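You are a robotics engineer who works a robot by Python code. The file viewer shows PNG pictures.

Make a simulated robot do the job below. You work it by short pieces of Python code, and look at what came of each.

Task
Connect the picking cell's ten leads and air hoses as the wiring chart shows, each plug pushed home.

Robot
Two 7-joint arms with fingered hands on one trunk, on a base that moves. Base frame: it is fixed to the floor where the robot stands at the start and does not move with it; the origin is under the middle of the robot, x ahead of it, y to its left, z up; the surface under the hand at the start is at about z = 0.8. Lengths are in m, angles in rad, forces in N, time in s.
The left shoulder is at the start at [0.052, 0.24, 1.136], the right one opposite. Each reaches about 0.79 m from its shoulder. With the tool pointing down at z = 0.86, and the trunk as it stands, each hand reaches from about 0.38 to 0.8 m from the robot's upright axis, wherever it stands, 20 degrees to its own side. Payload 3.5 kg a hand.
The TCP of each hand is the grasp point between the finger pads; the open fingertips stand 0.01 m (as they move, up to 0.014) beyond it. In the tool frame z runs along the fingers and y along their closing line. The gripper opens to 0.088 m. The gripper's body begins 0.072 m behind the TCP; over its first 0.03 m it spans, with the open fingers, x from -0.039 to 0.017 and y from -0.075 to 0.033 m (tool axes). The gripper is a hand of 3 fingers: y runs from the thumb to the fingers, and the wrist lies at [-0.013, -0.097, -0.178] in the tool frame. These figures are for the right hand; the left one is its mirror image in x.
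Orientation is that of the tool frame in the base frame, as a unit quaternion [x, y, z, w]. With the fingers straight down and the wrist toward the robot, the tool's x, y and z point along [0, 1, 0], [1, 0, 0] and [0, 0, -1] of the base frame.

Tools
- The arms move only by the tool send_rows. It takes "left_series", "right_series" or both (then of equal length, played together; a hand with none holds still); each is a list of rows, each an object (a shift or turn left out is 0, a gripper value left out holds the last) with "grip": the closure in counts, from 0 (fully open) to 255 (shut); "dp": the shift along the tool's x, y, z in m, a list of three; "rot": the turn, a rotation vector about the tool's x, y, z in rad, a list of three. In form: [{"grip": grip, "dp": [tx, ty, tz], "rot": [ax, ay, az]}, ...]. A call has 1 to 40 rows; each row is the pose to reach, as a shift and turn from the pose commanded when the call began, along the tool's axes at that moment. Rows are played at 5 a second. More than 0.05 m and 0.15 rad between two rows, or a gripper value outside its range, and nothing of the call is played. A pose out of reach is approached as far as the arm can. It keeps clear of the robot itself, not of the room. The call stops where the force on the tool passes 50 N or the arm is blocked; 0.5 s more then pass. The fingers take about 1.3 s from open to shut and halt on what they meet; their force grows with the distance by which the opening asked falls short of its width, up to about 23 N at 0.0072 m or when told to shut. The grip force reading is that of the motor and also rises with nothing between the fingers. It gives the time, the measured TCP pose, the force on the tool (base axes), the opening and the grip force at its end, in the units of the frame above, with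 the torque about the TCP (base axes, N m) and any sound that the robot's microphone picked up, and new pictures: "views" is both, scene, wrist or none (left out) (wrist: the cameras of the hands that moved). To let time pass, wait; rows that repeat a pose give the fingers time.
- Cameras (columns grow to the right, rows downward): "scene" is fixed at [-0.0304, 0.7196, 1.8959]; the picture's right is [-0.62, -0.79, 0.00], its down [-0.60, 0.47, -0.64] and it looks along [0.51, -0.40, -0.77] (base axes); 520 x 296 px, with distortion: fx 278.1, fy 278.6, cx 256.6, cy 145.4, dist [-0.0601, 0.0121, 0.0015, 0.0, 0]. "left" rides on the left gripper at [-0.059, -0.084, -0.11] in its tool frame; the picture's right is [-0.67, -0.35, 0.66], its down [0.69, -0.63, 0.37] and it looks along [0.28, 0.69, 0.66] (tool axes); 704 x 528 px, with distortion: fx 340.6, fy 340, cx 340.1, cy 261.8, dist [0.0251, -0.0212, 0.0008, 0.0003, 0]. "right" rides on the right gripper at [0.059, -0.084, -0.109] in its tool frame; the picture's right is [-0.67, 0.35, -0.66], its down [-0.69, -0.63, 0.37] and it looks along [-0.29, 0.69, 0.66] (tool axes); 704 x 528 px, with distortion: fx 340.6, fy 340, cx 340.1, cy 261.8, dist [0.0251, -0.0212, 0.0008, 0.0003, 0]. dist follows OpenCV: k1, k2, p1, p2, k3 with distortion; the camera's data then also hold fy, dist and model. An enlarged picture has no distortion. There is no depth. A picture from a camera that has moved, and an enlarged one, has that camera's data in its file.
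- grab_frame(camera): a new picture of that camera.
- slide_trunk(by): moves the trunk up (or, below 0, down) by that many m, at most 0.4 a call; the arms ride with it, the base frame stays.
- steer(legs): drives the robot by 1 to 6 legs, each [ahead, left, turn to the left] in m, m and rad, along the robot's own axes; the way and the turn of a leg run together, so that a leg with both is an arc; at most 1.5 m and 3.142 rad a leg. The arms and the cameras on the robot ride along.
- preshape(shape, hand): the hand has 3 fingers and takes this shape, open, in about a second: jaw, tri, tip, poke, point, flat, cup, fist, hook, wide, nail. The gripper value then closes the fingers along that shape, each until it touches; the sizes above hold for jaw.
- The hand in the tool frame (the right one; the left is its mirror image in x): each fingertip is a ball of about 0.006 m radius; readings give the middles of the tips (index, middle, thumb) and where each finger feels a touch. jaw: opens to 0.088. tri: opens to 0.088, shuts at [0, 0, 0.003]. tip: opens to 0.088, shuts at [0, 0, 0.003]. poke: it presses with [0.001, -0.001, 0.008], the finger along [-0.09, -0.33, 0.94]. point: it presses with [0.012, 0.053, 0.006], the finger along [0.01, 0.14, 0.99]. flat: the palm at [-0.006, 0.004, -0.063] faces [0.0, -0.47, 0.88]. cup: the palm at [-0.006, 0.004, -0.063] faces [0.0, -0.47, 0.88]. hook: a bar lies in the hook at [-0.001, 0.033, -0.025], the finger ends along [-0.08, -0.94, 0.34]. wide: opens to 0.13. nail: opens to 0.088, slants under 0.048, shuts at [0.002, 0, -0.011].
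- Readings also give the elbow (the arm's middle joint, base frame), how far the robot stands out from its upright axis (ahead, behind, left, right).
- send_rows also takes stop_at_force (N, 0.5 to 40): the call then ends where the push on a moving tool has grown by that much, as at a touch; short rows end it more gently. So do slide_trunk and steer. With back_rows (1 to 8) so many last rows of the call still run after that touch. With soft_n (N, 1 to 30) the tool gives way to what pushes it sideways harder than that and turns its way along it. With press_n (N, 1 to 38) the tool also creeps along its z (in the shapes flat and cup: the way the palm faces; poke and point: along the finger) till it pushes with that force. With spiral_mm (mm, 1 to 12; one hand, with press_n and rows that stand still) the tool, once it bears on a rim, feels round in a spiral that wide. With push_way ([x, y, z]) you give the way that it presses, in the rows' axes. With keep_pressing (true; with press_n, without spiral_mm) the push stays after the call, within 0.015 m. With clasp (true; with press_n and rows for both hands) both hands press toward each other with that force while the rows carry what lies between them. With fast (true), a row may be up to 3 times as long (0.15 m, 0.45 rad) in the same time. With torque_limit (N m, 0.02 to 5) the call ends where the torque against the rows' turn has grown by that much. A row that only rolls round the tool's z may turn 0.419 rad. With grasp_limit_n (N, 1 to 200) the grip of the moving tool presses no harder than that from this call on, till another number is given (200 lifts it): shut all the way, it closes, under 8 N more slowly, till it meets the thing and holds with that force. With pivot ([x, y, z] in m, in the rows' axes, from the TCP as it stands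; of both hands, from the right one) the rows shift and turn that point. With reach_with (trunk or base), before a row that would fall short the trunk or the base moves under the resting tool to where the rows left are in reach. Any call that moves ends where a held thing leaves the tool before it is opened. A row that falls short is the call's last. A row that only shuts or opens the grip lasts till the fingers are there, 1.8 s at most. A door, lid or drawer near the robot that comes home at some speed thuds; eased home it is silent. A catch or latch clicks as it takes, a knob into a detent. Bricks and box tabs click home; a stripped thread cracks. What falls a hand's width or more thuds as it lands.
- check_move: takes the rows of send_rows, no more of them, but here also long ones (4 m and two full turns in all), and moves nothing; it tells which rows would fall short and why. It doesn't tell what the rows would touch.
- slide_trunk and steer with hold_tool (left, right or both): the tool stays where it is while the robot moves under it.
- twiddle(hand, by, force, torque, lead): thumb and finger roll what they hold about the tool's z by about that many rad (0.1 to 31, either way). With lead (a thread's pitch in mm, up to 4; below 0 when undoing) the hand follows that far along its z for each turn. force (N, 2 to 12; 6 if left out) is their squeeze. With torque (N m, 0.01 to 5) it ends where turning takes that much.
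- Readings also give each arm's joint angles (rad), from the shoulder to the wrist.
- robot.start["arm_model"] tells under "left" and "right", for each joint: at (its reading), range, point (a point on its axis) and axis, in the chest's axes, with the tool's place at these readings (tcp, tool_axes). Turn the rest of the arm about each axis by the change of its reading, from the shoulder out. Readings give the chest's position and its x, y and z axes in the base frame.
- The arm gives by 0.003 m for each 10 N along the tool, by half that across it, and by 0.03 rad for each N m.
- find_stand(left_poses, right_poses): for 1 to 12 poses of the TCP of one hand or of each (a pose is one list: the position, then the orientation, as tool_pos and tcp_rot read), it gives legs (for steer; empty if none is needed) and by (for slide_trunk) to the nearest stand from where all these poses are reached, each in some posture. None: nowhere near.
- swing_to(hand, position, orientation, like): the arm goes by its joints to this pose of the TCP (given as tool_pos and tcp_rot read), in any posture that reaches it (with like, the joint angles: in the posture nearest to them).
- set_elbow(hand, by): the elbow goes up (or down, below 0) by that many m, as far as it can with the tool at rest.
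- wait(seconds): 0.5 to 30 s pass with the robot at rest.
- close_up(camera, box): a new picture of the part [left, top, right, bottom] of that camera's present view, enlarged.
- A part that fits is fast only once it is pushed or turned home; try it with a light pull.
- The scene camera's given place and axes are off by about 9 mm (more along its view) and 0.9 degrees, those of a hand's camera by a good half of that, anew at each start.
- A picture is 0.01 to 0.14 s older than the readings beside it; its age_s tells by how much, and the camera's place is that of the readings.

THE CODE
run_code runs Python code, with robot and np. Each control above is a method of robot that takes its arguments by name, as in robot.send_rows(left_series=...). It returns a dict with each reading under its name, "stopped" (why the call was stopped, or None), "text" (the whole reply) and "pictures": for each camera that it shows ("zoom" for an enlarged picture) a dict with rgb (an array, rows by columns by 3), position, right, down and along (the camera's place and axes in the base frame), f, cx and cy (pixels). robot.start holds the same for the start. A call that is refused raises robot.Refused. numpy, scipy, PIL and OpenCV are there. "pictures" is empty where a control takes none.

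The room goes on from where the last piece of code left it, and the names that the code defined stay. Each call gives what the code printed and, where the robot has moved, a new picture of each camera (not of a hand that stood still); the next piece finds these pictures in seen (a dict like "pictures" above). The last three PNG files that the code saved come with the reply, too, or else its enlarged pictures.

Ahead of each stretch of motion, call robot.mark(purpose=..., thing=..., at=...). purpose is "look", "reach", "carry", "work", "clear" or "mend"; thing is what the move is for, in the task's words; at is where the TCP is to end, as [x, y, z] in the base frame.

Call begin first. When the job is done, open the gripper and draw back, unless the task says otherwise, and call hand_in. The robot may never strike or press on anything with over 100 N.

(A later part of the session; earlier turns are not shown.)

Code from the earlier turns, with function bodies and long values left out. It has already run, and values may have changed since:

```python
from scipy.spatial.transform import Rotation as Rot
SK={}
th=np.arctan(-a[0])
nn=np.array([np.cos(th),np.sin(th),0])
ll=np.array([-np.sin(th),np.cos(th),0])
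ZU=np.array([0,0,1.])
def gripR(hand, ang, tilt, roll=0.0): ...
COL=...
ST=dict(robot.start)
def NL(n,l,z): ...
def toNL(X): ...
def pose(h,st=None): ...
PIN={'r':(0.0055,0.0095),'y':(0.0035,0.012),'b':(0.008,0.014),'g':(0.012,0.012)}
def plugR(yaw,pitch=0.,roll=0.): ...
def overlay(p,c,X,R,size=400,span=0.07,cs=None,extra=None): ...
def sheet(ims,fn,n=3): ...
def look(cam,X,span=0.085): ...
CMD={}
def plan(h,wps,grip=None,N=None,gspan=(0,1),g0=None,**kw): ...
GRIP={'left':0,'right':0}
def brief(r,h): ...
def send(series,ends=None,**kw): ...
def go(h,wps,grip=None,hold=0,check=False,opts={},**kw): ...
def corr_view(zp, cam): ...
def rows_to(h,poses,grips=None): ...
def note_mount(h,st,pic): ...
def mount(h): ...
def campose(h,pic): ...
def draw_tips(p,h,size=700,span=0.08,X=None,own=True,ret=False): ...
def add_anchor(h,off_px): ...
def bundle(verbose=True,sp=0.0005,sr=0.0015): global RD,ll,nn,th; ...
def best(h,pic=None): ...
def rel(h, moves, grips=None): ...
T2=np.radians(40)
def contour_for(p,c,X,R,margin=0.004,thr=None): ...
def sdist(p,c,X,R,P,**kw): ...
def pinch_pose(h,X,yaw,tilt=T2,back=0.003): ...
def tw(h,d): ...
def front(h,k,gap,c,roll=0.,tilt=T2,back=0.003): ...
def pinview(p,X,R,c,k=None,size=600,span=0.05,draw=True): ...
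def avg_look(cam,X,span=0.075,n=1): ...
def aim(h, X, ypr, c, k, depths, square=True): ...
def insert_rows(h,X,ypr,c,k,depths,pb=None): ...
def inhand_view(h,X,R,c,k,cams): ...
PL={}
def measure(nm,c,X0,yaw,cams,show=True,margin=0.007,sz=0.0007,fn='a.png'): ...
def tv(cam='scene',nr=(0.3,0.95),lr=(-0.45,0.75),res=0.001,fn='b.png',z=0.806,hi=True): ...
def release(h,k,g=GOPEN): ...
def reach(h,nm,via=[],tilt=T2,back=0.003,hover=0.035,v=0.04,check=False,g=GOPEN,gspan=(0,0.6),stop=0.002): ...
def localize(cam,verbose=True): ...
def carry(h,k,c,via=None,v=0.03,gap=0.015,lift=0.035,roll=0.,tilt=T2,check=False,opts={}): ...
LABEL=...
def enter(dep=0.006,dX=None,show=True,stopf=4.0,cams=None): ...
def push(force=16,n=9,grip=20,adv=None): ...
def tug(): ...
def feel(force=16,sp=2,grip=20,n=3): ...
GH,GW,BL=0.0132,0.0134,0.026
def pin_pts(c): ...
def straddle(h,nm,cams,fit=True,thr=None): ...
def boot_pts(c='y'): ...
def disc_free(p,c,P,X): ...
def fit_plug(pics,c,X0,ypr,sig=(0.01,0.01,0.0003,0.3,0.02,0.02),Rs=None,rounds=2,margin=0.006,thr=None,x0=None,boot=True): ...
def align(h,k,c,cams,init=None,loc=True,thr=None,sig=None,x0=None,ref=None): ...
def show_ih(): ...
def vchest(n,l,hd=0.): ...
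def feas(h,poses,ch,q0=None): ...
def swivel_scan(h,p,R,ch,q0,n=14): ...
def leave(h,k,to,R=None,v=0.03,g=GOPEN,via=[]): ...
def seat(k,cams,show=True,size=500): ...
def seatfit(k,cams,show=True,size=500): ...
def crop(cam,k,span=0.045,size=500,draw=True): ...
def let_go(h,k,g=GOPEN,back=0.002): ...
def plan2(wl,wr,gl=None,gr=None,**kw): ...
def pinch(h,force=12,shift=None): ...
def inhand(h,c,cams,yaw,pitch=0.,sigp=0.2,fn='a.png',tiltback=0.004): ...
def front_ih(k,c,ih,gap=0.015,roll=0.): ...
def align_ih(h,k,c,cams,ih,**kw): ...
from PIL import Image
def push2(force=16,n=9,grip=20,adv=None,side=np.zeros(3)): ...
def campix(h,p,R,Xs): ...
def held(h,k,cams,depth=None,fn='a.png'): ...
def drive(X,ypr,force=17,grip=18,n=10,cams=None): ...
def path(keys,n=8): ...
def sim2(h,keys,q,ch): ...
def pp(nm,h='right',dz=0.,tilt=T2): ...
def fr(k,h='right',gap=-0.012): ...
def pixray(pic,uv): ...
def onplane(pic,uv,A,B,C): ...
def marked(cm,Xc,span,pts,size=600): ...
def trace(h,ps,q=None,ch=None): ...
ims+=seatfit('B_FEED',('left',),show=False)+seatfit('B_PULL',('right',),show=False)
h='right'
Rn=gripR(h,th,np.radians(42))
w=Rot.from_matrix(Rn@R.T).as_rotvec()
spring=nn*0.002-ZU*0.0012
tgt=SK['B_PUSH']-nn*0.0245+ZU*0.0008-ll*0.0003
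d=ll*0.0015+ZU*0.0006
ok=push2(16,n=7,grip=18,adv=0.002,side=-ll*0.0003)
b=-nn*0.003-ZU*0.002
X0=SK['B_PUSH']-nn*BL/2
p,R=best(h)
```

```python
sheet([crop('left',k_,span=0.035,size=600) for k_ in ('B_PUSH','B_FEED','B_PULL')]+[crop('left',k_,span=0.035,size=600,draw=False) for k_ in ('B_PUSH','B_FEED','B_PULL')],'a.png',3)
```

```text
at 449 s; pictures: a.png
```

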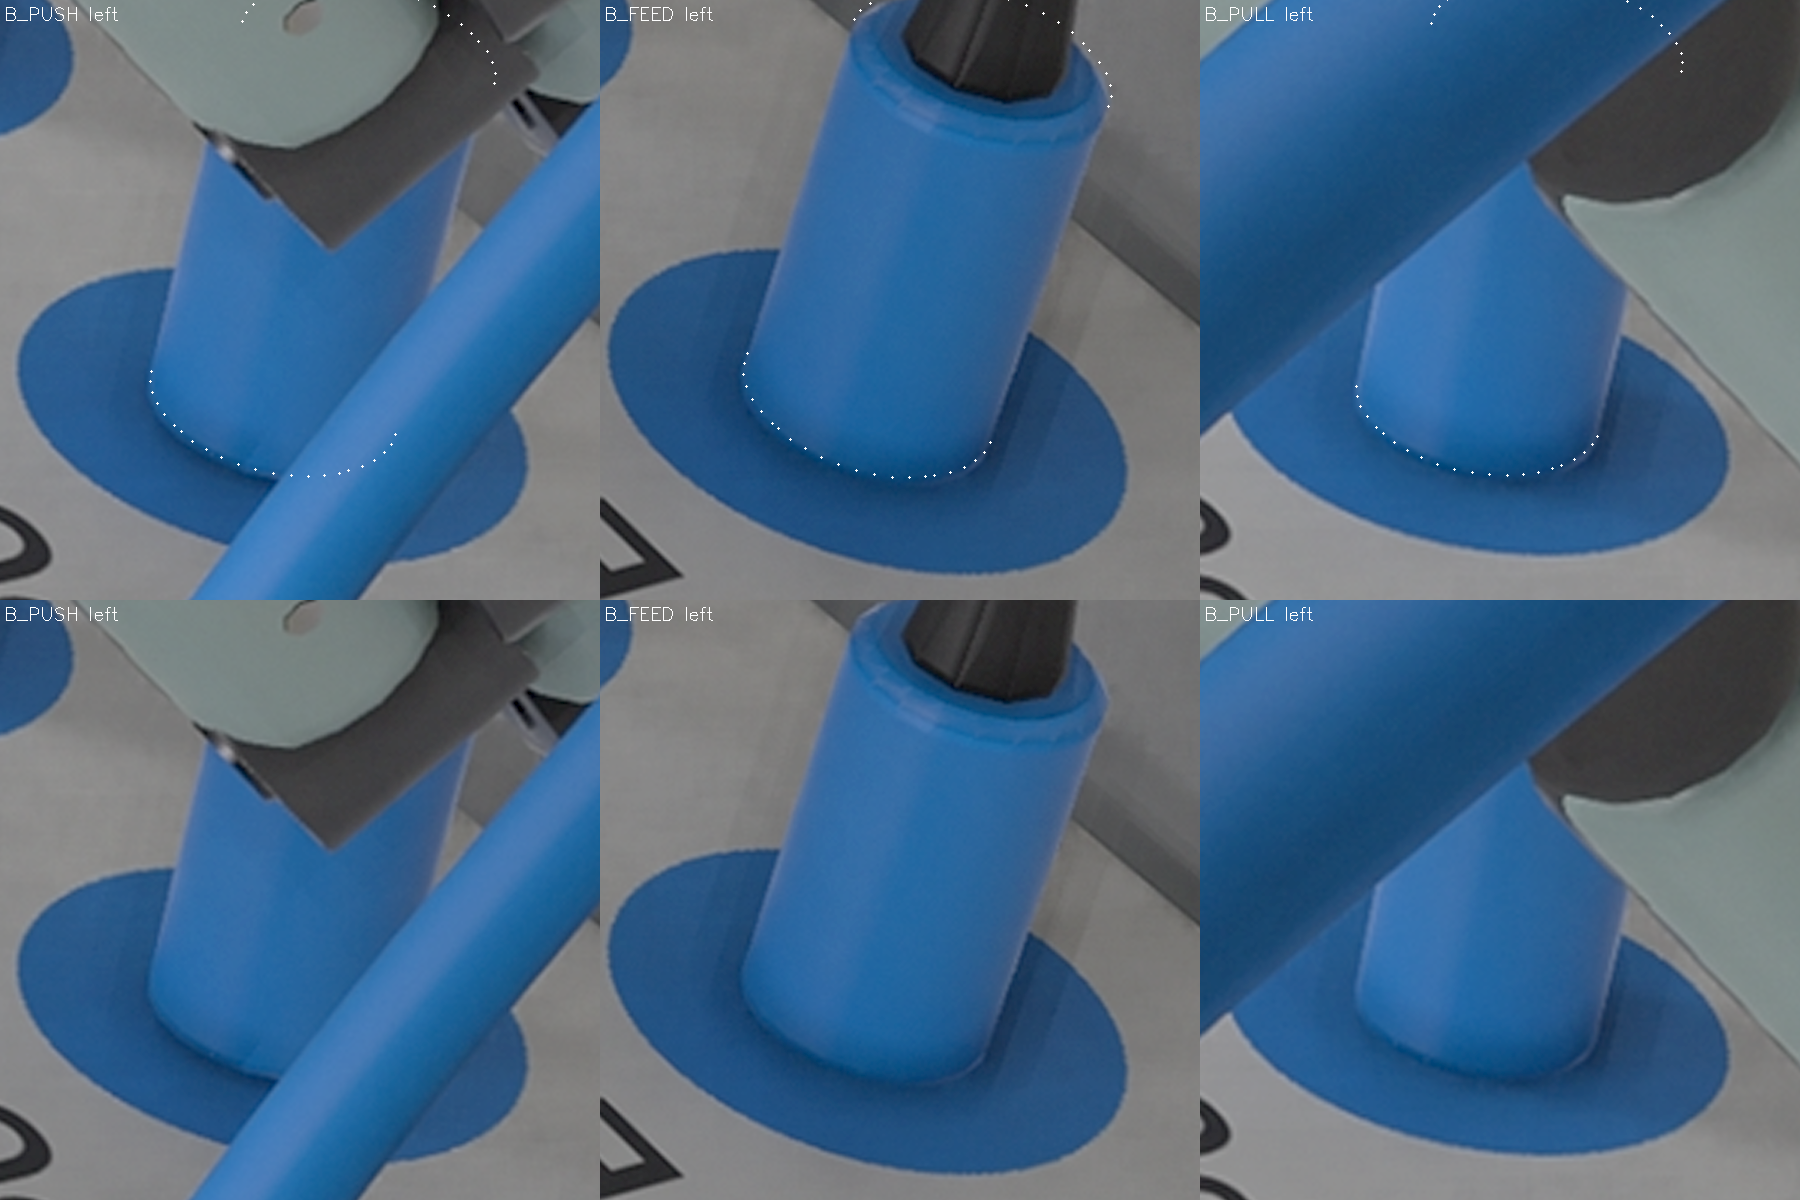

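```python
ih_l=inhand('left','b',('left',),th+np.radians(-8),pitch=0.33,tiltback=0.005,fn='a.png')
for gap in (0.017,-0.005,-0.014):
    pf,Rf=front_ih('Y_CLOSE','b',ih_l,gap=gap); print(gap,toNL(pf),np.degrees(np.arccos(-Rf[2,2])))
    trace('left',path([best('left'),(pf,Rf)]))
for c_ in [(0.62,-0.40,1.0,-15),(0.60,-0.38,1.03,-20),(0.64,-0.42,1.02,-15),(0.66,-0.42,1.0,-20),(0.66,-0.42,1.04,-20),(0.6,-0.36,1.06,-20)]:
    R_=gripR('right',th+np.radians(c_[3]),T2)
    print(c_,campix('right',NL(*c_[:3]),R_,[SK['Y_CLOSE'],SK['Y_CLOSE']-nn*0.055])); trace('right',path([best('right'),(NL(*c_[:3]),R_)]))
```

```text
left centre in tool [3.8 0.2 3.2] ypr [ 1.1 33.1 -0. ]
0.017 [ 0.7086 -0.1933  0.9411] 6.90964989778239
left q [2.15, 0.18, -1.06, 0.46, 2.33, -1.53, -0.45] elbow [0.48, 0.07, 1.06] q4 0.46..1.70 zmin 1.06 emax 0.0001
-0.005 [ 0.7306 -0.1933  0.9411] 6.90964989778239
left q [2.15, 0.19, -1.18, 0.43, 2.44, -1.49, -0.51] elbow [0.45, 0.02, 1.06] q4 0.43..1.69 zmin 1.06 emax 0.0179
-0.014 [ 0.7396 -0.1933  0.9411] 6.90964989778239
left q [2.14, 0.2, -1.19, 0.46, 2.44, -1.48, -0.51] elbow [0.45, 0.03, 1.06] q4 0.46..1.68 zmin 1.06 emax 0.0259
(0.62, -0.4, 1.0, -15) ([(365, 199), (359, 159)], array([ 0.487, -0.451,  1.046]))
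right q [0.84, 2.07, -0.29, 1.9, 2.53, -0.84, -1.03] elbow [0.22, -0.55, 1.12] q4 1.83..1.94 zmin 0.93 emax 0.0001
(0.6, -0.38, 1.03, -20) ([(338, 203), (327, 168)], array([ 0.463, -0.42 ,  1.076]))
right q [0.99, 2.09, -0.3, 2.0, 2.38, -0.91, -0.71] elbow [0.21, -0.55, 1.12] q4 1.85..2.02 zmin 0.94 emax 0.0001
(0.64, -0.42, 1.02, -15) ([(351, 172), (342, 128)], array([ 0.507, -0.471,  1.066]))
right q [0.97, 1.84, -0.22, 1.76, 2.4, -1.15, -0.85] elbow [0.26, -0.57, 1.07] q4 1.76..1.87 zmin 0.94 emax 0.0000
(0.66, -0.42, 1.0, -20) ([(366, 137), (357, 86)], array([ 0.523, -0.46 ,  1.046]))
right q [1.05, 1.76, -0.3, 1.77, 2.2, -1.14, -0.7] elbow [0.27, -0.57, 1.05] q4 1.77..1.86 zmin 0.93 emax 0.0000
(0.66, -0.42, 1.04, -20) ([(329, 135), (315, 86)], array([ 0.523, -0.46 ,  1.086]))
right q [1.25, 1.71, -0.36, 1.7, 2.24, -1.32, -0.62] elbow [0.29, -0.57, 1.05] q4 1.70..1.85 zmin 0.94 emax 0.0000
(0.6, -0.36, 1.06, -20) ([(309, 214), (293, 180)], array([ 0.463, -0.4  ,  1.106]))
right q [1.27, 1.85, -0.31, 1.98, 2.25, -1.26, -0.38] elbow [0.26, -0.57, 1.08] q4 1.85..2.01 zmin 0.94 emax 0.0000
at 449 s; pictures: a.png
```

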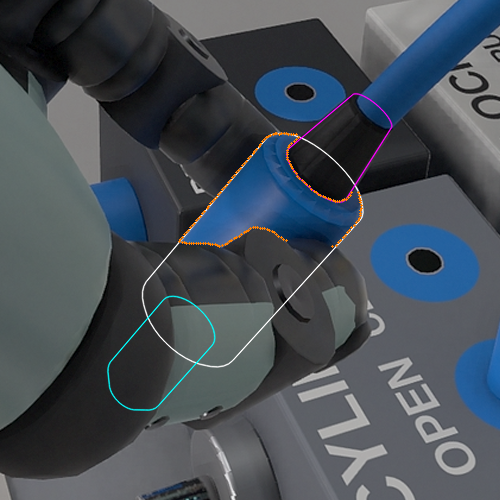

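```python
def slant(k,ih,phi,gap):
    Rp=plugR(th,phi); R=Rp@ih[1].T
    # keep the pinch axis level
    a=Rp[:,0]; yv=R[:,1]; yl=yv-a*(a@yv); want=-ll-a*(a@-ll); ang=np.arctan2(np.cross(yl,want)@a,yl@want); R=Rot.from_rotvec(a*ang).as_matrix()@R
    X=SK[k]-a*(gap+0.014+BL/2); return X-R@ih[0],R
for phi in (16,19,22):
    for gap in (0.014,-0.003):
        pf,Rf=slant('Y_CLOSE',ih_l,np.radians(phi),gap); print(phi,gap,np.round(toNL(pf),4),np.round(np.degrees(np.arccos(-Rf[2,2])),1),end=' ')
        trace('left',path([best('left'),(pf,Rf)]))
trace('left',path([best('left'),(SK['Y_CLOSE']-nn*0.011+ZU*0.002,gripR('left',th,np.radians(38)))]))
pf,Rf=slant('Y_CLOSE',ih_l,np.radians(19),0.014)
CMD['left']=best('left'); CMD['right']=p0,R0=best('right')
wr=[(p0+ZU*0.03-nn*0.022,R0),(NL(0.675,-0.33,0.95),gripR('right',th-0.2,T2)),(NL(0.66,-0.42,1.01),gripR('right',th+np.radians(-20),T2))]
wl=[(NL(0.63,-0.11,1.03),gripR('left',th-0.1,np.radians(37))),(NL(0.675,-0.185,0.96),Rf),(pf,Rf)]
ser,ends,psl,psr=plan2(wl,wr,v=0.028)
print(len(psl),robot.check_move(left_series=ser['left'],right_series=ser['right'])['text']); trace('left',psl); trace('right',psr)
print([np.round(toNL(a[0]-b[0]),2).tolist() for a,b in zip(psl,psr)]); CMD.clear()
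sheet(ims[:1],'a.png')
```

```text
16 0.014 [ 0.7126 -0.1933  0.9285] 22.9 left q [2.04, 0.37, -1.12, 0.99, 1.94, -1.22, -0.33] elbow [0.5, 0.13, 1.04] q4 0.99..1.73 zmin 1.04 emax 0.0000
16 -0.003 [ 0.7289 -0.1933  0.9332] 22.9 left q [2.05, 0.32, -1.09, 0.85, 1.97, -1.24, -0.42] elbow [0.49, 0.12, 1.04] q4 0.85..1.72 zmin 1.04 emax 0.0001
19 0.014 [ 0.7131 -0.1933  0.9263] 25.9 left q [2.02, 0.39, -1.13, 1.06, 1.86, -1.18, -0.3] elbow [0.5, 0.14, 1.04] q4 1.06..1.73 zmin 1.04 emax 0.0000
19 -0.003 [ 0.7292 -0.1933  0.9318] 25.9 left q [2.04, 0.35, -1.1, 0.93, 1.9, -1.2, -0.39] elbow [0.5, 0.13, 1.04] q4 0.93..1.72 zmin 1.04 emax 0.0001
22 0.014 [ 0.7138 -0.1933  0.924 ] 28.9 left q [2.01, 0.41, -1.14, 1.12, 1.78, -1.14, -0.28] elbow [0.5, 0.15, 1.03] q4 1.12..1.74 zmin 1.03 emax 0.0000
22 -0.003 [ 0.7296 -0.1933  0.9304] 28.9 left q [2.03, 0.37, -1.12, 1.0, 1.82, -1.15, -0.36] elbow [0.5, 0.14, 1.04] q4 1.00..1.73 zmin 1.04 emax 0.0000
left q [2.01, 0.39, -1.13, 1.08, 1.62, -1.05, -0.33] elbow [0.5, 0.14, 1.03] q4 1.08..1.73 zmin 1.03 emax 0.0000
11 every row is in reach
left fingertips at the last pose, as now bent (base frame): [[0.741, -0.024, 0.923], [0.723, -0.016, 0.974], [0.737, -0.004, 0.924]]
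right fingertips at the last pose, as now bent (base frame): [[0.747, -0.229, 1.007], [0.723, -0.247, 1.046], [0.743, -0.264, 1.009]]
left q [2.02, 0.39, -1.13, 1.06, 1.86, -1.18, -0.3] elbow [0.5, 0.14, 1.04] q4 1.06..1.78 zmin 1.04 emax 0.0001
right q [1.11, 1.75, -0.32, 1.76, 2.21, -1.18, -0.69] elbow [0.28, -0.57, 1.05] q4 1.76..1.90 zmin 0.92 emax 0.0001
[[-0.09, 0.14, 0.19], [-0.07, 0.13, 0.17], [-0.06, 0.13, 0.14], [-0.04, 0.14, 0.1], [-0.03, 0.15, 0.07], [-0.01, 0.16, 0.03], [0.0, 0.17, 0.0], [0.02, 0.19, -0.03], [0.04, 0.21, -0.06], [0.05, 0.22, -0.08], [0.05, 0.23, -0.08]]
at 449 s; pictures: scene, a.png
```

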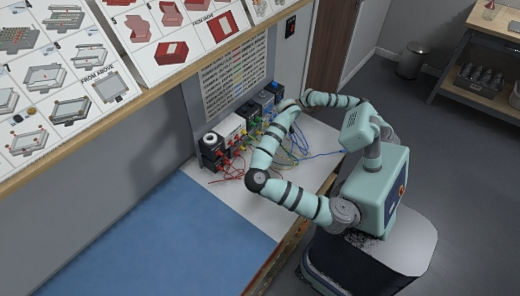

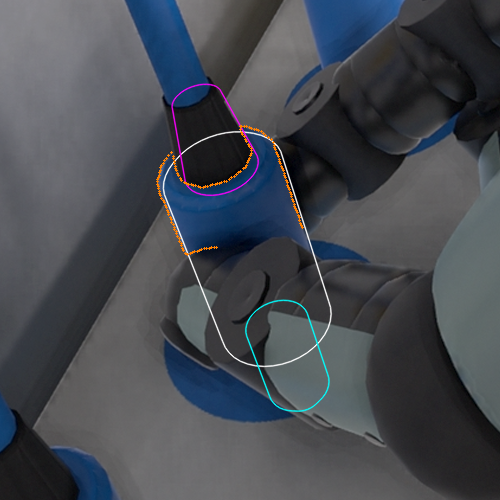

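```python
pf,Rf=slant('Y_CLOSE',ih_l,np.radians(17),0.016)
CMD['left']=best('left'); CMD['right']=p0,R0=best('right')
wr=[(p0+ZU*0.03-nn*0.022,R0),(NL(0.675,-0.33,0.95),gripR('right',th-0.2,T2)),(NL(0.66,-0.42,1.01),gripR('right',th+np.radians(-20),T2))]
wl=[(NL(0.63,-0.11,1.03),gripR('left',th-0.1,np.radians(38))),(NL(0.672,-0.187,0.96),gripR('left',th,np.radians(30))),(pf,Rf)]
ser,ends,psl,psr=plan2(wl,wr,v=0.028)
robot.mark(purpose='carry',thing='blue air hose plug to '+LABEL['Y_CLOSE'],at=[float(v) for v in pf])
r=send(ser,ends,grasp_limit_n=15)
align_ih('left','Y_CLOSE','b',('left','right'),ih_l,sig=(0.003,0.002,0.002,0.06,0.15,0.01))
sheet(seatfit('B_PUSH',('right',),show=False)+[crop('right','B_PUSH',draw=False)],'c.png')
```

```text
left t 451.6 stop None NL [ 0.7102 -0.1952  0.927 ] F [ 1.1 -0.2 -0.2] w 0.0053 gf 7.1 elbow [0.49 0.14 1.04] q [ 2.02  0.37 -1.1   1.03  1.89 -1.22 -0.3 ]
   > left_touch: [[-0.0007, 0.0075, 0.0026], -, [0.0043, -0.004, 0.002]]
   > left joints allow a turn about the tool's z of: [0.349, -1.92]
   > right joints allow a turn about the tool's z of: [0.524, -3.665]
   err [-0.6 -1.8 -0.2] [-6.2 -2.4 -4.4]
right t 451.6 stop None NL [ 0.6608 -0.4202  1.0105] F [-0.5 -0.3  1.3] w 0.021 gf 0.1 elbow [ 0.27 -0.56  1.05] q [ 1.1   1.75 -0.31  1.75  2.23 -1.18 -0.7 ]
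   > left_touch: [[-0.0007, 0.0075, 0.0026], -, [0.0043, -0.004, 0.002]]
   > left joints allow a turn about the tool's z of: [0.349, -1.92]
   > right joints allow a turn about the tool's z of: [0.524, -3.665]
   err [ 0.8 -0.2  0.5] [5.4 6.5 5.2]
localize left ['B_COIL', 'B_FEED', 'B_PUSH', 'B_PULL', 'Y_OPEN', 'Y_CLOSE'] [ 0.3 -0.5  1.   1.2  0.5 -0.5] cost 4.0
localize right ['D_TRIG', 'V_STR', 'V_DEP', 'V_GRIP', 'B_COIL', 'B_FEED', 'B_PUSH', 'B_PULL', 'Y_CLOSE', 'R_OUT'] [ 0.5  0.4 -0.2  0.5 -0.6  0.3] cost 3.0
in hand: centre-TCP [ 9.4 -4.3  1.9] ypr [-16.5  31.3  -0. ] tip-socket [-14.5 -12.3   5.4]
B_PUSH shoulder - socket [ 0.3 -0.1  0.5] ypr [-2.9  0.9 -0. ]
at 470 s; pictures: scene, right, left, a.png, c.png
```

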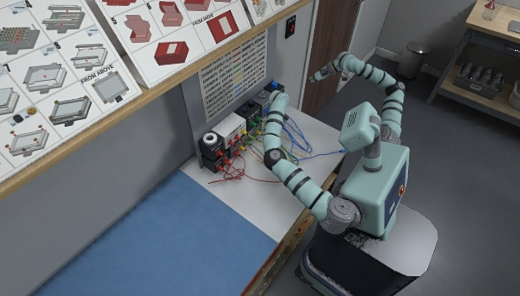

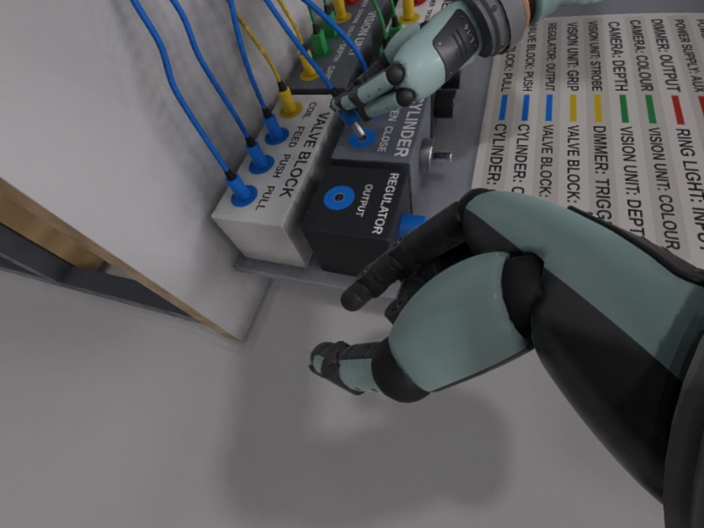

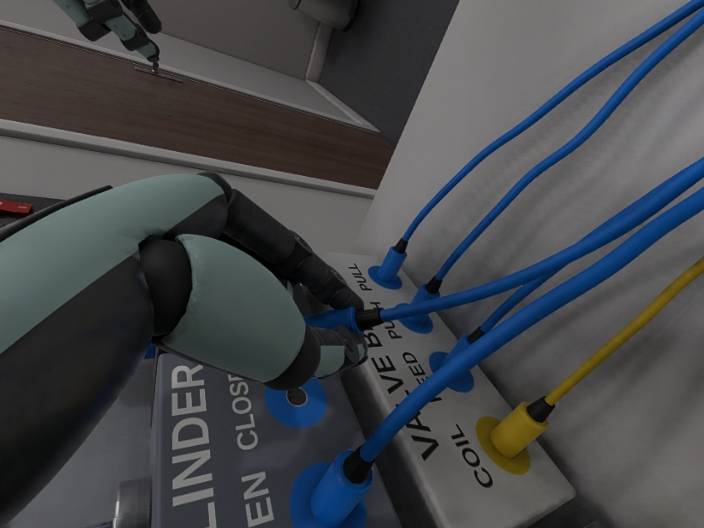

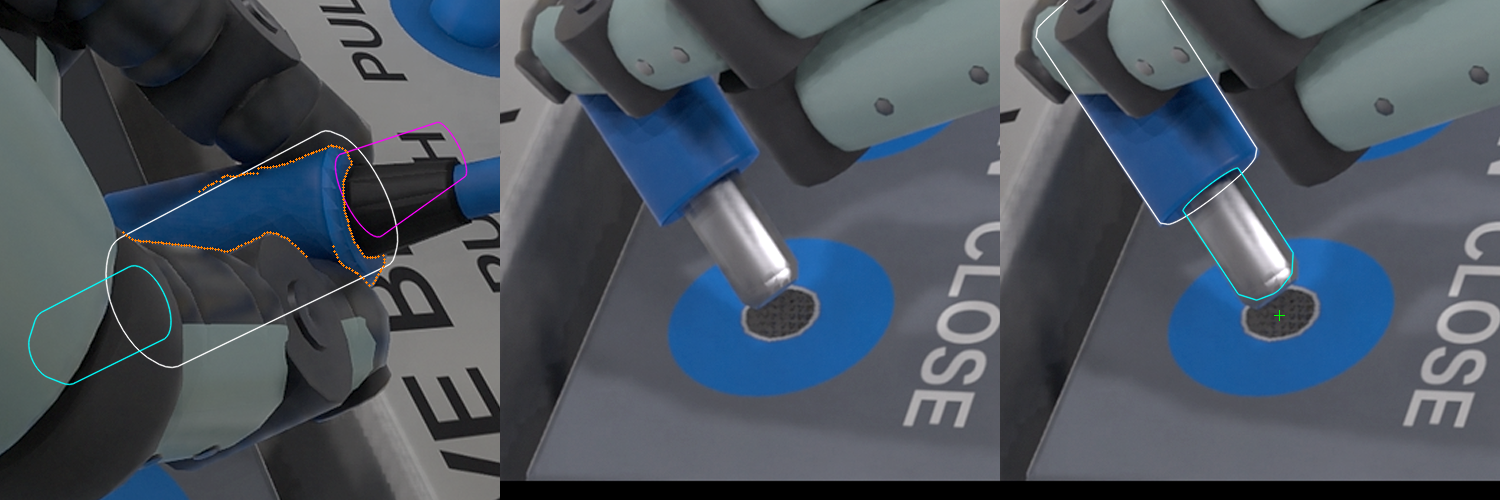

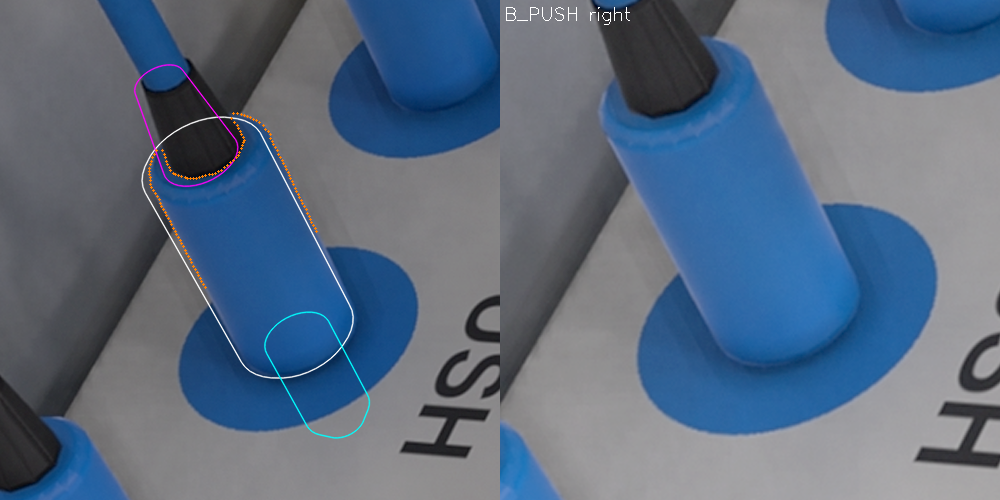

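```python
p,R=best('left'); X0=p+nn*0.004
pics=[corr_view(look(cm,X0,0.09),cm) for cm in ('left','right')]
res=[]
for yw in (-25,-40,-55):
    for pt_ in (20,35):
        Rp=plugR(th+np.radians(yw),np.radians(pt_)); Xi=p+Rp[:,0]*0.009
        X,ypr,cs=fit_plug(pics,'b',Xi,(th+np.radians(yw),np.radians(pt_),0),sig=(0.004,0.004,0.004,0.3,0.3,0.01),Rs=plugR(th),rounds=2,margin=0.005)
        res.append((fit_plug.cost,X,ypr,cs)); print(round(fit_plug.cost,1),np.round(toNL(X-p)*1000,1),np.round(np.degrees(ypr-[th,0,0]),1))
res.sort(key=lambda a:a[0]); _,X,ypr,cs=res[0]
sheet([overlay(a,'b',X,plugR(*ypr),600,0.08,cs=cc) for a,cc in zip(pics,cs)]+[np.array(Image.fromarray(a['rgb'][:,88:616]).resize((600,600))) for a in pics],'a.png',2)
print([np.round(toNL(R@np.array(t))*1000,1) for t in ST['left_fingertips']])
```

```text
22.3 [10.1 -5.8  3.5] [-34.6  36.9   0. ]
22.2 [10.1 -5.8  3.5] [-34.6  36.9   0. ]
22.3 [10.1 -5.8  3.5] [-34.7  36.9   0. ]
22.2 [10.1 -5.8  3.5] [-34.7  36.9   0. ]
23.6 [10.1 -5.8  3.5] [-34.7  36.9   0. ]
26.2 [ 8.6 -7.7  4.4] [-38.4  37.7  -0. ]
[array([ 0.4, -7.5, -3.6]), array([-13.9,   1.9,  49. ]), array([ 5.5,  8.3, -0.4])]
at 475 s; pictures: a.png
```

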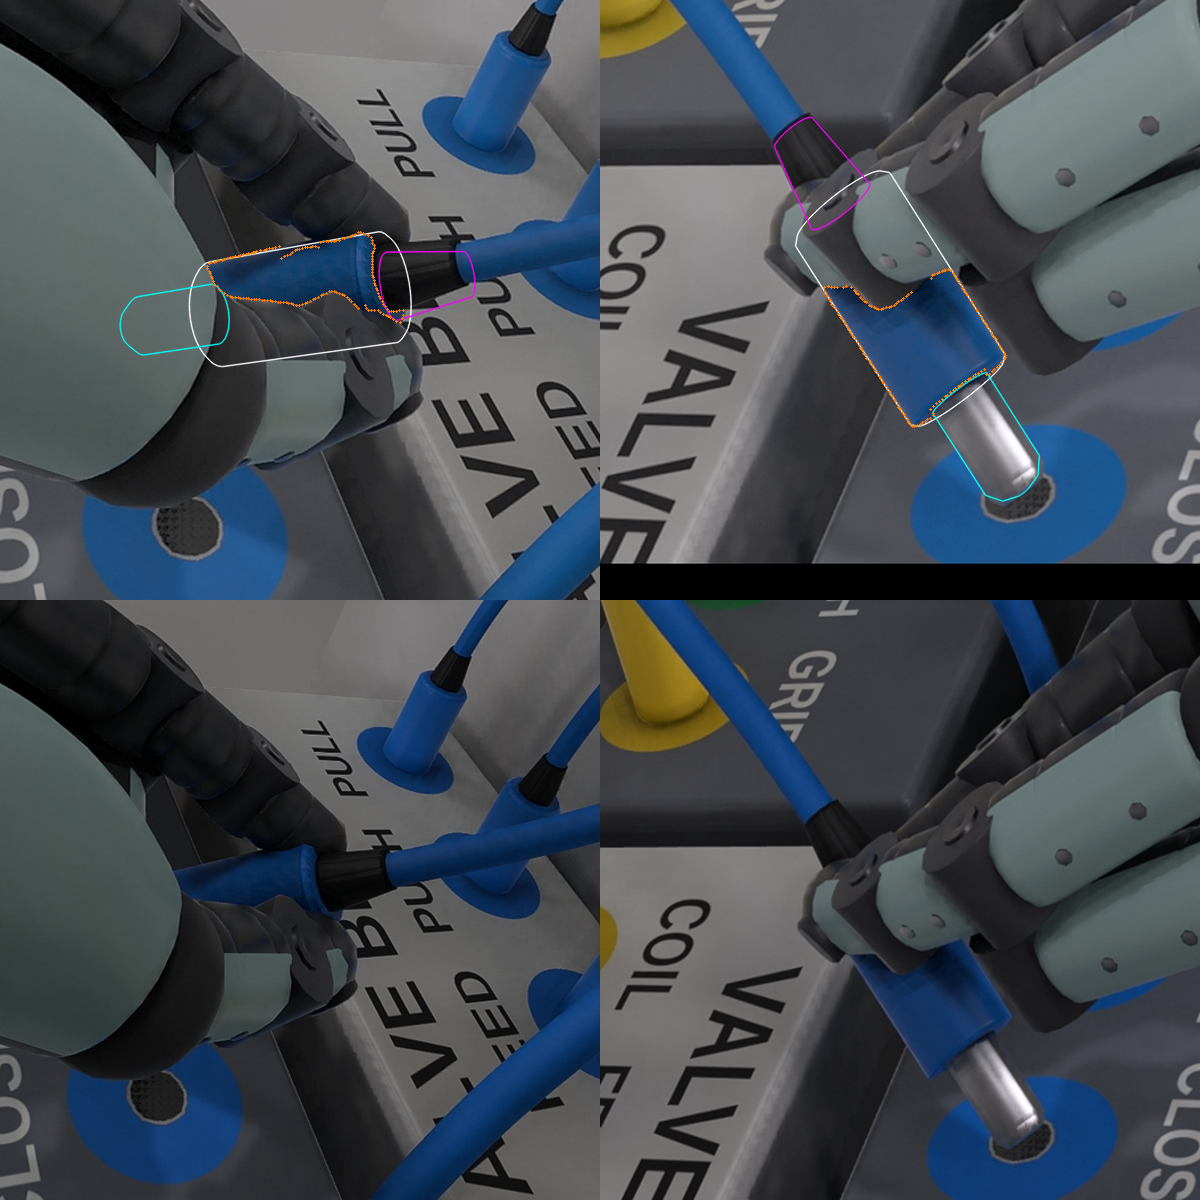

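```python
tv(lr=(-0.42,0.0),nr=(0.30,0.80),res=0.0005)
g=robot.grab_frame(camera='left')['pictures']['left']; Image.fromarray((255*(g['rgb']/255.)**0.7).astype(np.uint8)).resize((1056,792)).save('a.png')
```

```text
at 482 s; pictures: b.png, a.png
```

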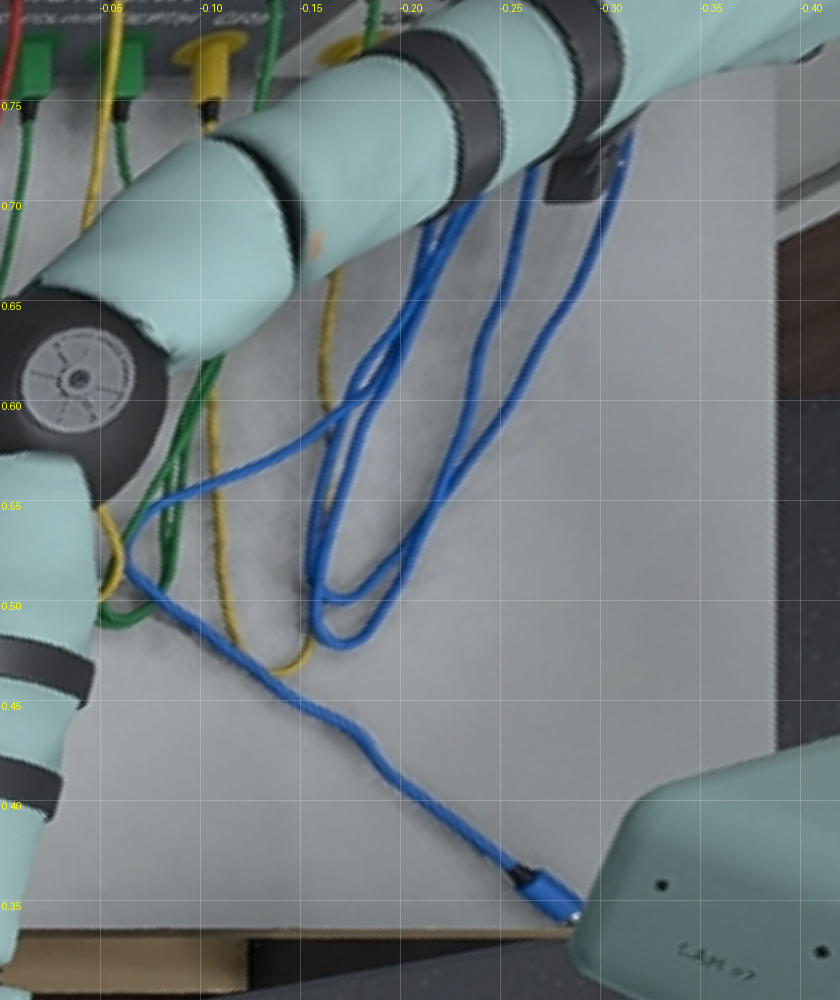

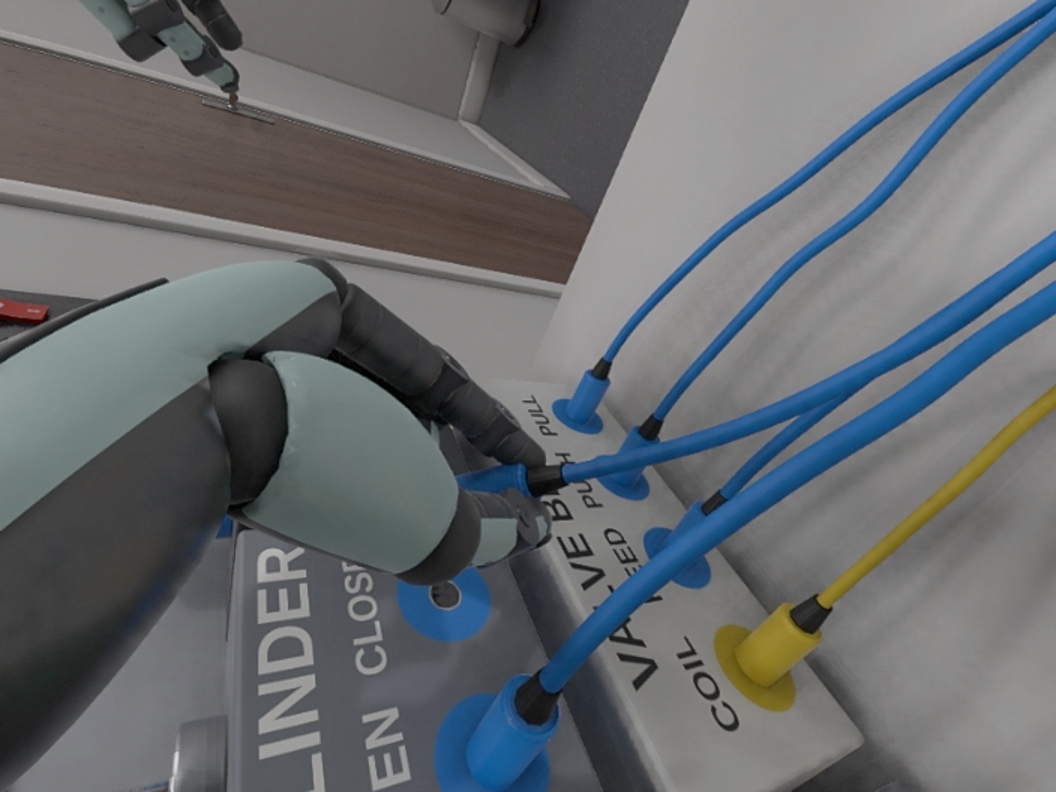

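```python
h='left'; CMD[h]=p0,R0=best(h); Rl=gripR(h,th+np.radians(5),np.radians(26))
wps=[(NL(0.685,-0.245,0.915),Rl),(NL(0.655,-0.318,0.865),Rl),(NL(0.648,-0.326,0.8125),Rl)]
rows,ps=plan(h,wps,v=0.022); t=robot.check_move(left_series=rows)['text']; print(len(rows),t); trace(h,ps)
if 'every row' in t:
    robot.mark(purpose='mend',thing='blue air hose plug that turned in the fingers',at=[float(v) for v in wps[-1][0]])
    r=send({h:rows},{h:ps[-1]})
    p,R=best(h); sheet([np.array(Image.fromarray(look(cm,p,0.1)['rgb'][:,88:616]).resize((600,600))) for cm in ('left','right')],'a.png')
```

```text
11 every row is in reach
left fingertips at the last pose, as now bent (base frame): [[0.71, -0.164, 0.808], [0.693, -0.161, 0.86], [0.711, -0.149, 0.813]]
left q [2.01, -0.02, -1.31, 0.84, 1.52, -0.94, 0.01] elbow [0.46, 0.03, 0.99] q4 0.84..1.06 zmin 0.99 emax 0.0001
left t 487.2 stop None NL [ 0.6484 -0.3252  0.8131] F [1.5 1.2 0.4] w 0.0021 gf 6.7 elbow [0.46 0.03 1.  ] q [ 2.03 -0.02 -1.35  0.83  1.55 -0.92  0.01]
   > left_touch: [[0.0009, 0.0054, 0.005], -, [0.0015, -0.0028, 0.0026]]
   > left joints allow a turn about the tool's z of: [0.0, -0.175]
   err [0.4 0.8 0.6] [ 4.1  1.4 -3.5]
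at 487 s; pictures: scene, left, a.png
```

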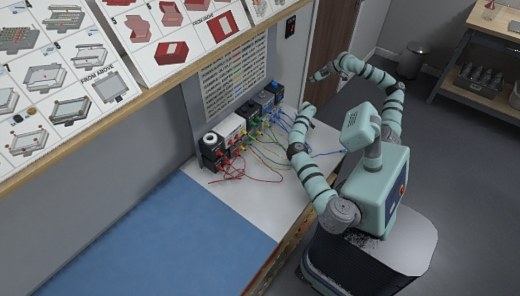

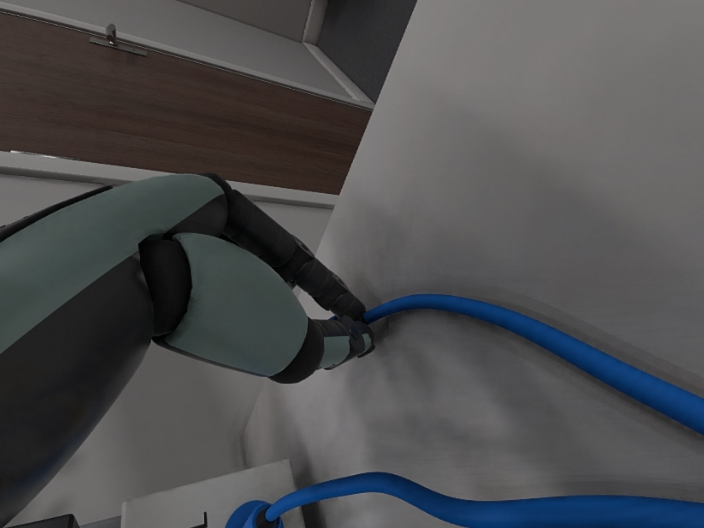

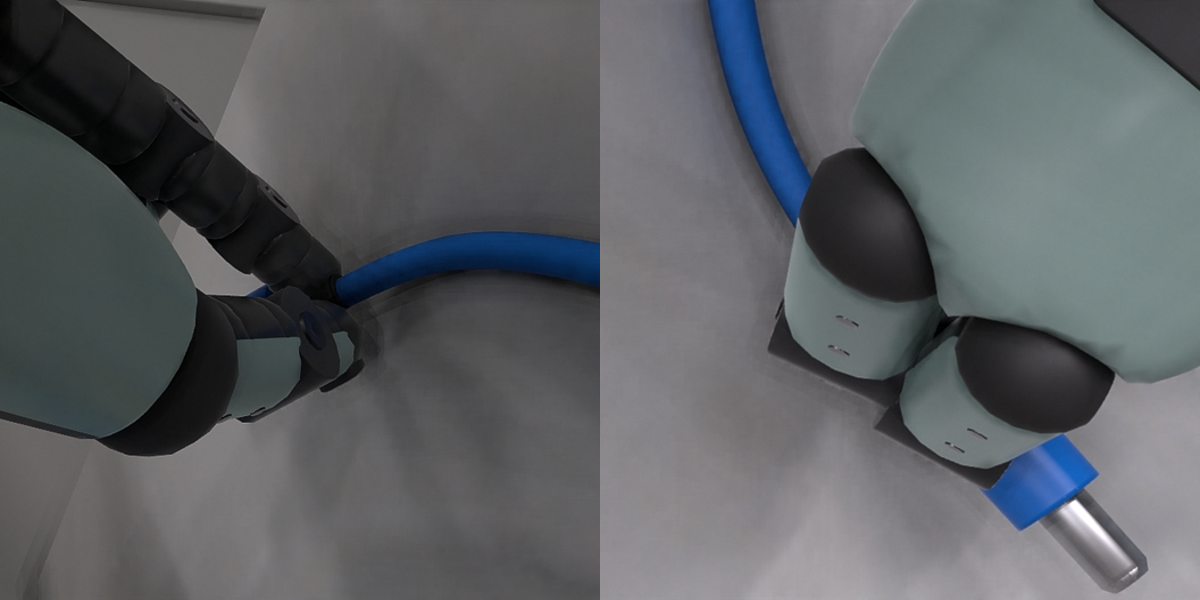

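```python
from PIL import Image
s=robot.grab_frame(camera='scene')
Image.fromarray(s['pictures']['scene']['rgb']).resize((1040,592)).save('a.png')
print(s['text'][:1500])
```

```text
taken
at 487 s; pictures: a.png
```

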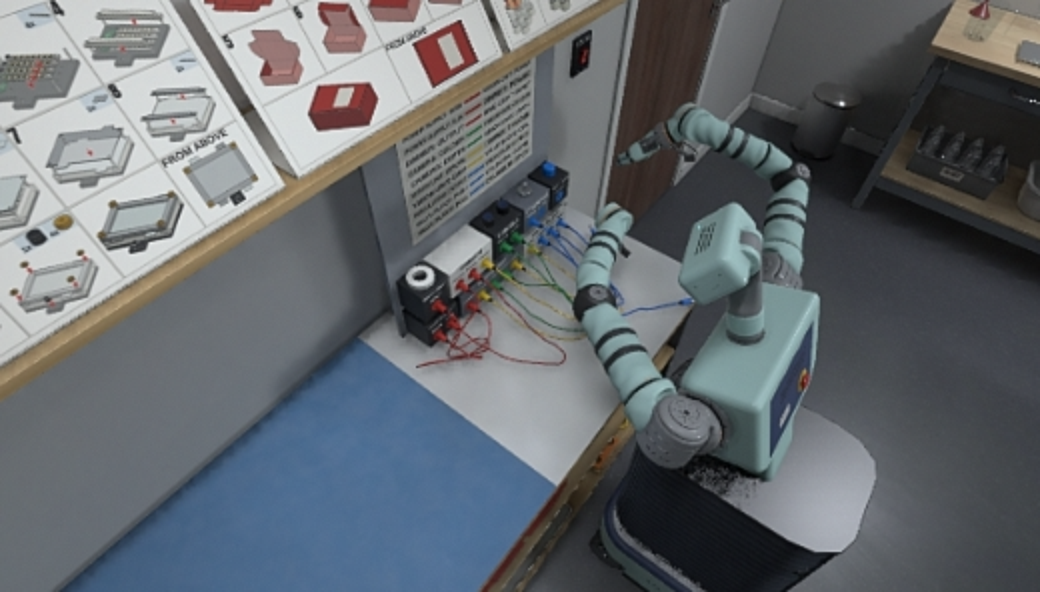

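```python
a=robot.grab_frame(camera='left')['pictures']['left']['rgb']; b=robot.grab_frame(camera='right')['pictures']['right']['rgb']
Image.fromarray(np.hstack([a,b])).save('a.png')
```

```text
at 487 s; pictures: a.png
```

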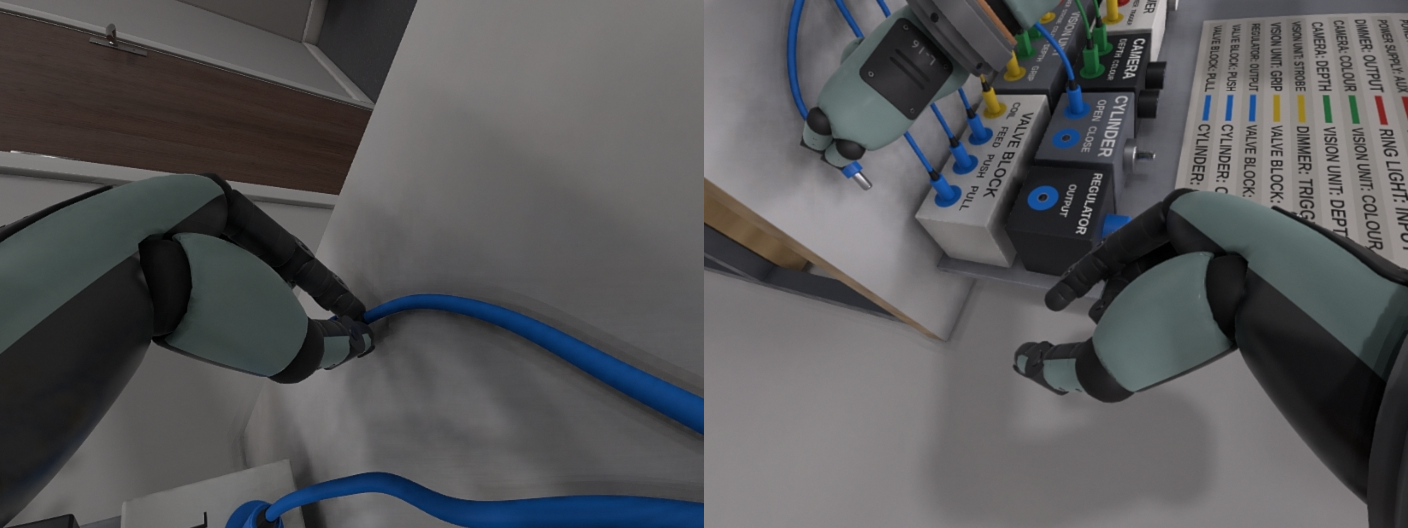

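```python
print(GRIP, {k:ST[k] for k in ST if 'finger' in k or 'joint' in k or 'elbow' in k})
for h in ('left','right'): print(h,np.round(toNL(pose(h)[0]),3))
Image.fromarray(b).save('a.png')
```

```text
{'left': 255.0, 'right': 193.0} {'left_fingertips': [[-0.0009, 0.0052, 0.003], [0.0072, -0.0016, -0.0504], [0.002, -0.0068, 0.0022]], 'left_joint angles': [2.028, -0.023, -1.349, 0.834, 1.55, -0.922, 0.007], 'left_elbow': [0.4365, 0.1409, 0.9978], 'right_fingertips': [[-0.0005, 0.0163, 0.0039], [-0.0066, -0.0024, -0.0401], [0.0005, -0.0178, 0.0023]], 'right_joint angles': [1.1, 1.749, -0.312, 1.752, 2.225, -1.183, -0.691], 'right_elbow': [0.4056, -0.4827, 1.0537], "right joints allow a turn about the tool's z of": [0.524, -3.665], "left joints allow a turn about the tool's z of": [0.0, -0.175]}
left [ 0.648 -0.325  0.813]
right [ 0.66  -0.42   1.009]
at 487 s; pictures: a.png
```

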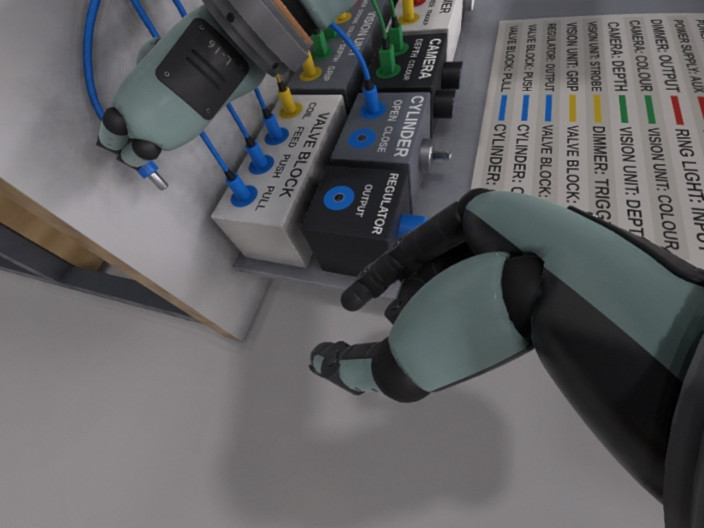

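```python
print(PL.keys()); print(COL['Y_CLOSE'],PIN['b'],BL)
for cm in ('right','scene'): 
    try: localize(cm)
    except Exception as e: print(cm,e)
for n_,l_,z_,hd in [(0.62,0.05,1.03,0),(0.60,0.0,1.02,0),(0.62,0.12,1.03,8),(0.58,0.05,1.0,5),(0.6,0.2,1.03,8)]:
    p=NL(n_,l_,z_); R=gripR('left',th+np.radians(hd),T2)
    print((n_,l_,z_,hd),campix('left',p,R,[SK['Y_CLOSE'],SK['Y_CLOSE']-nn*0.04,SK['R_OUT'],SK['R_OUT']-nn*0.04,NL(0.67,-0.33,0.808)]))
    p0,R0=pose('left'); trace('left',path([(p0,R0),(p0+ZU*0.08-nn*0.03,R0),(p,R)]))
measure('B1a','b',NL(0.665,-0.328,0.808),th-0.1,('right',))
```

```text
dict_keys(['Y1a', 'G2b', 'G2a', 'R2a', 'R2b', 'G1a', 'G1b', 'B1a', 'B1b', 'Y2a', 'Y2b', 'R3a', 'R3b', 'R1a', 'R1b', 'B3a', 'B3b', 'B2a', 'B2b'])
b (0.008, 0.014) 0.026
localize right ['D_TRIG', 'V_STR', 'V_DEP', 'V_GRIP', 'C_DEP', 'C_COL', 'B_COIL', 'B_FEED', 'B_PUSH', 'B_PULL', 'Y_OPEN', 'Y_CLOSE', 'R_OUT'] [ 0.8  0.6 -0.2  0.5 -0.2  0.3] cost 3.9
localize scene ['RL_IN', 'PS_MAIN', 'V_POW', 'Y_CLOSE', 'R_OUT'] [-0.   0.  -0.   0.1 -0.1  0.3] cost 2.0
(0.62, 0.05, 1.03, 0) ([(333, 234), (335, 206), (314, 202), (315, 176), (388, 123)], array([0.505, 0.134, 1.076]))
left q [2.01, 1.35, -1.07, 2.02, 1.98, -1.11, -0.23] elbow [0.39, 0.39, 1.1] q4 0.85..2.02 zmin 1.00 emax 0.0001
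(0.6, 0.0, 1.02, 0) ([(338, 272), (341, 246), (317, 234), (319, 209), (395, 150)], array([0.485, 0.084, 1.066]))
left q [2.08, 1.23, -1.13, 2.08, 1.84, -1.11, -0.01] elbow [0.42, 0.37, 1.11] q4 0.85..2.08 zmin 1.00 emax 0.0002
(0.62, 0.12, 1.03, 8) ([(314, 171), (317, 143), (299, 140), (300, 114), (374, 64)], array([0.494, 0.187, 1.076]))
left q [2.0, 1.55, -1.1, 2.07, 2.01, -1.09, -0.25] elbow [0.34, 0.43, 1.1] q4 0.85..2.08 zmin 1.00 emax 0.0001
(0.58, 0.05, 1.0, 5) ([(306, 242), (308, 217), (291, 206), (292, 182), (368, 127)], array([0.458, 0.124, 1.046]))
left q [2.06, 1.43, -1.16, 2.25, 1.79, -1.06, 0.06] elbow [0.37, 0.41, 1.1] q4 0.85..2.25 zmin 1.00 emax 0.0001
(0.6, 0.2, 1.03, 8) ([(298, 152), (299, 127), (285, 127), (286, 102), (354, 59)], array([0.474, 0.267, 1.076]))
left q [1.91, 1.81, -1.07, 2.08, 2.25, -1.04, -0.58] elbow [0.27, 0.46, 1.1] q4 0.85..2.14 zmin 1.00 emax 0.0001
B1a NL [ 0.665 -0.328  0.808] yaw rel -5.7
at 487 s; pictures: a.png
```

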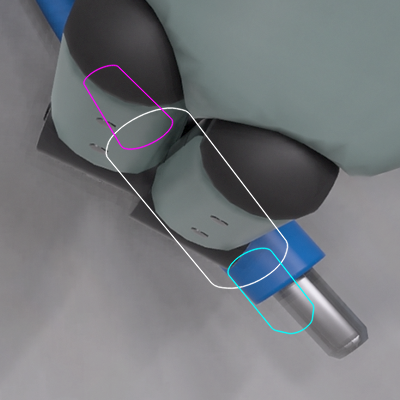

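```python
h='left'
p0,R0=pose(h); pv,Rv=NL(0.62,0.10,1.03),gripR('left',th+np.radians(5),T2)
robot.mark(purpose='clear',thing='blue hose plug for CYLINDER CLOSE',at=[float(v) for v in pv])
r=send({h:rel(h,[ZU*0.0,ZU*0.0005,ZU*0.004,ZU*0.016-nn*0.002],[225,191,191,191])})
p0,R0=pose(h)
r=go(h,[(p0+ZU*0.07-nn*0.025,R0),(NL(0.60,-0.22,1.0),gripR('left',th+np.radians(5),np.radians(32))),(pv,Rv)],v=0.045)
localize('right'); localize('left')
ims=measure('B1a','b',NL(0.672,-0.33,0.808),th-0.1,('right','scene','left'),margin=0.01)
tv(lr=(-0.45,0.15),nr=(0.3,0.8),res=0.0007)
```

```text
left t 489.5 stop None NL [ 0.6461 -0.3251  0.827 ] F [-0.3  0.4 -0.1] w 0.0231 gf 0.1 elbow [0.46 0.03 1.  ] q [ 2.05 -0.01 -1.33  0.85  1.57 -0.95  0.02]
   > left joints allow a turn about the tool's z of: [0.0, -0.175]
left t 492.9 stop None NL [0.6173 0.0993 1.0298] F [-0.3  0.3  0.4] w 0.0231 gf 0.0 elbow [0.36 0.43 1.08] q [ 1.9   1.46 -0.93  2.06  2.01 -1.19 -0.19]
   > left joints allow a turn about the tool's z of: [4.189, -1.92]
   err [-2.7 -0.7 -0.2] [0.1 6.4 7.6]
localize right ['D_TRIG', 'V_STR', 'V_DEP', 'V_GRIP', 'C_DEP', 'C_COL', 'B_COIL', 'B_FEED', 'B_PUSH', 'B_PULL', 'Y_OPEN', 'Y_CLOSE', 'R_OUT'] [ 0.4  0.3  0.   0.8 -0.6  0.3] cost 3.4
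localize left ['PS_MAIN', 'PS_AUX', 'D_OUT', 'D_POW', 'D_TRIG', 'V_POW', 'V_STR', 'V_COL', 'V_DEP', 'V_GRIP', 'C_DEP', 'C_COL', 'B_COIL', 'B_FEED', 'B_PUSH', 'B_PULL', 'Y_OPEN', 'Y_CLOSE', 'R_OUT'] [-0.2  0.6  0.3  1.3 -1.4 -0.4] cost 6.0
B1a NL [ 0.6687 -0.3342  0.8082] yaw rel -10.7
at 493 s; pictures: scene, left, a.png, b.png
```

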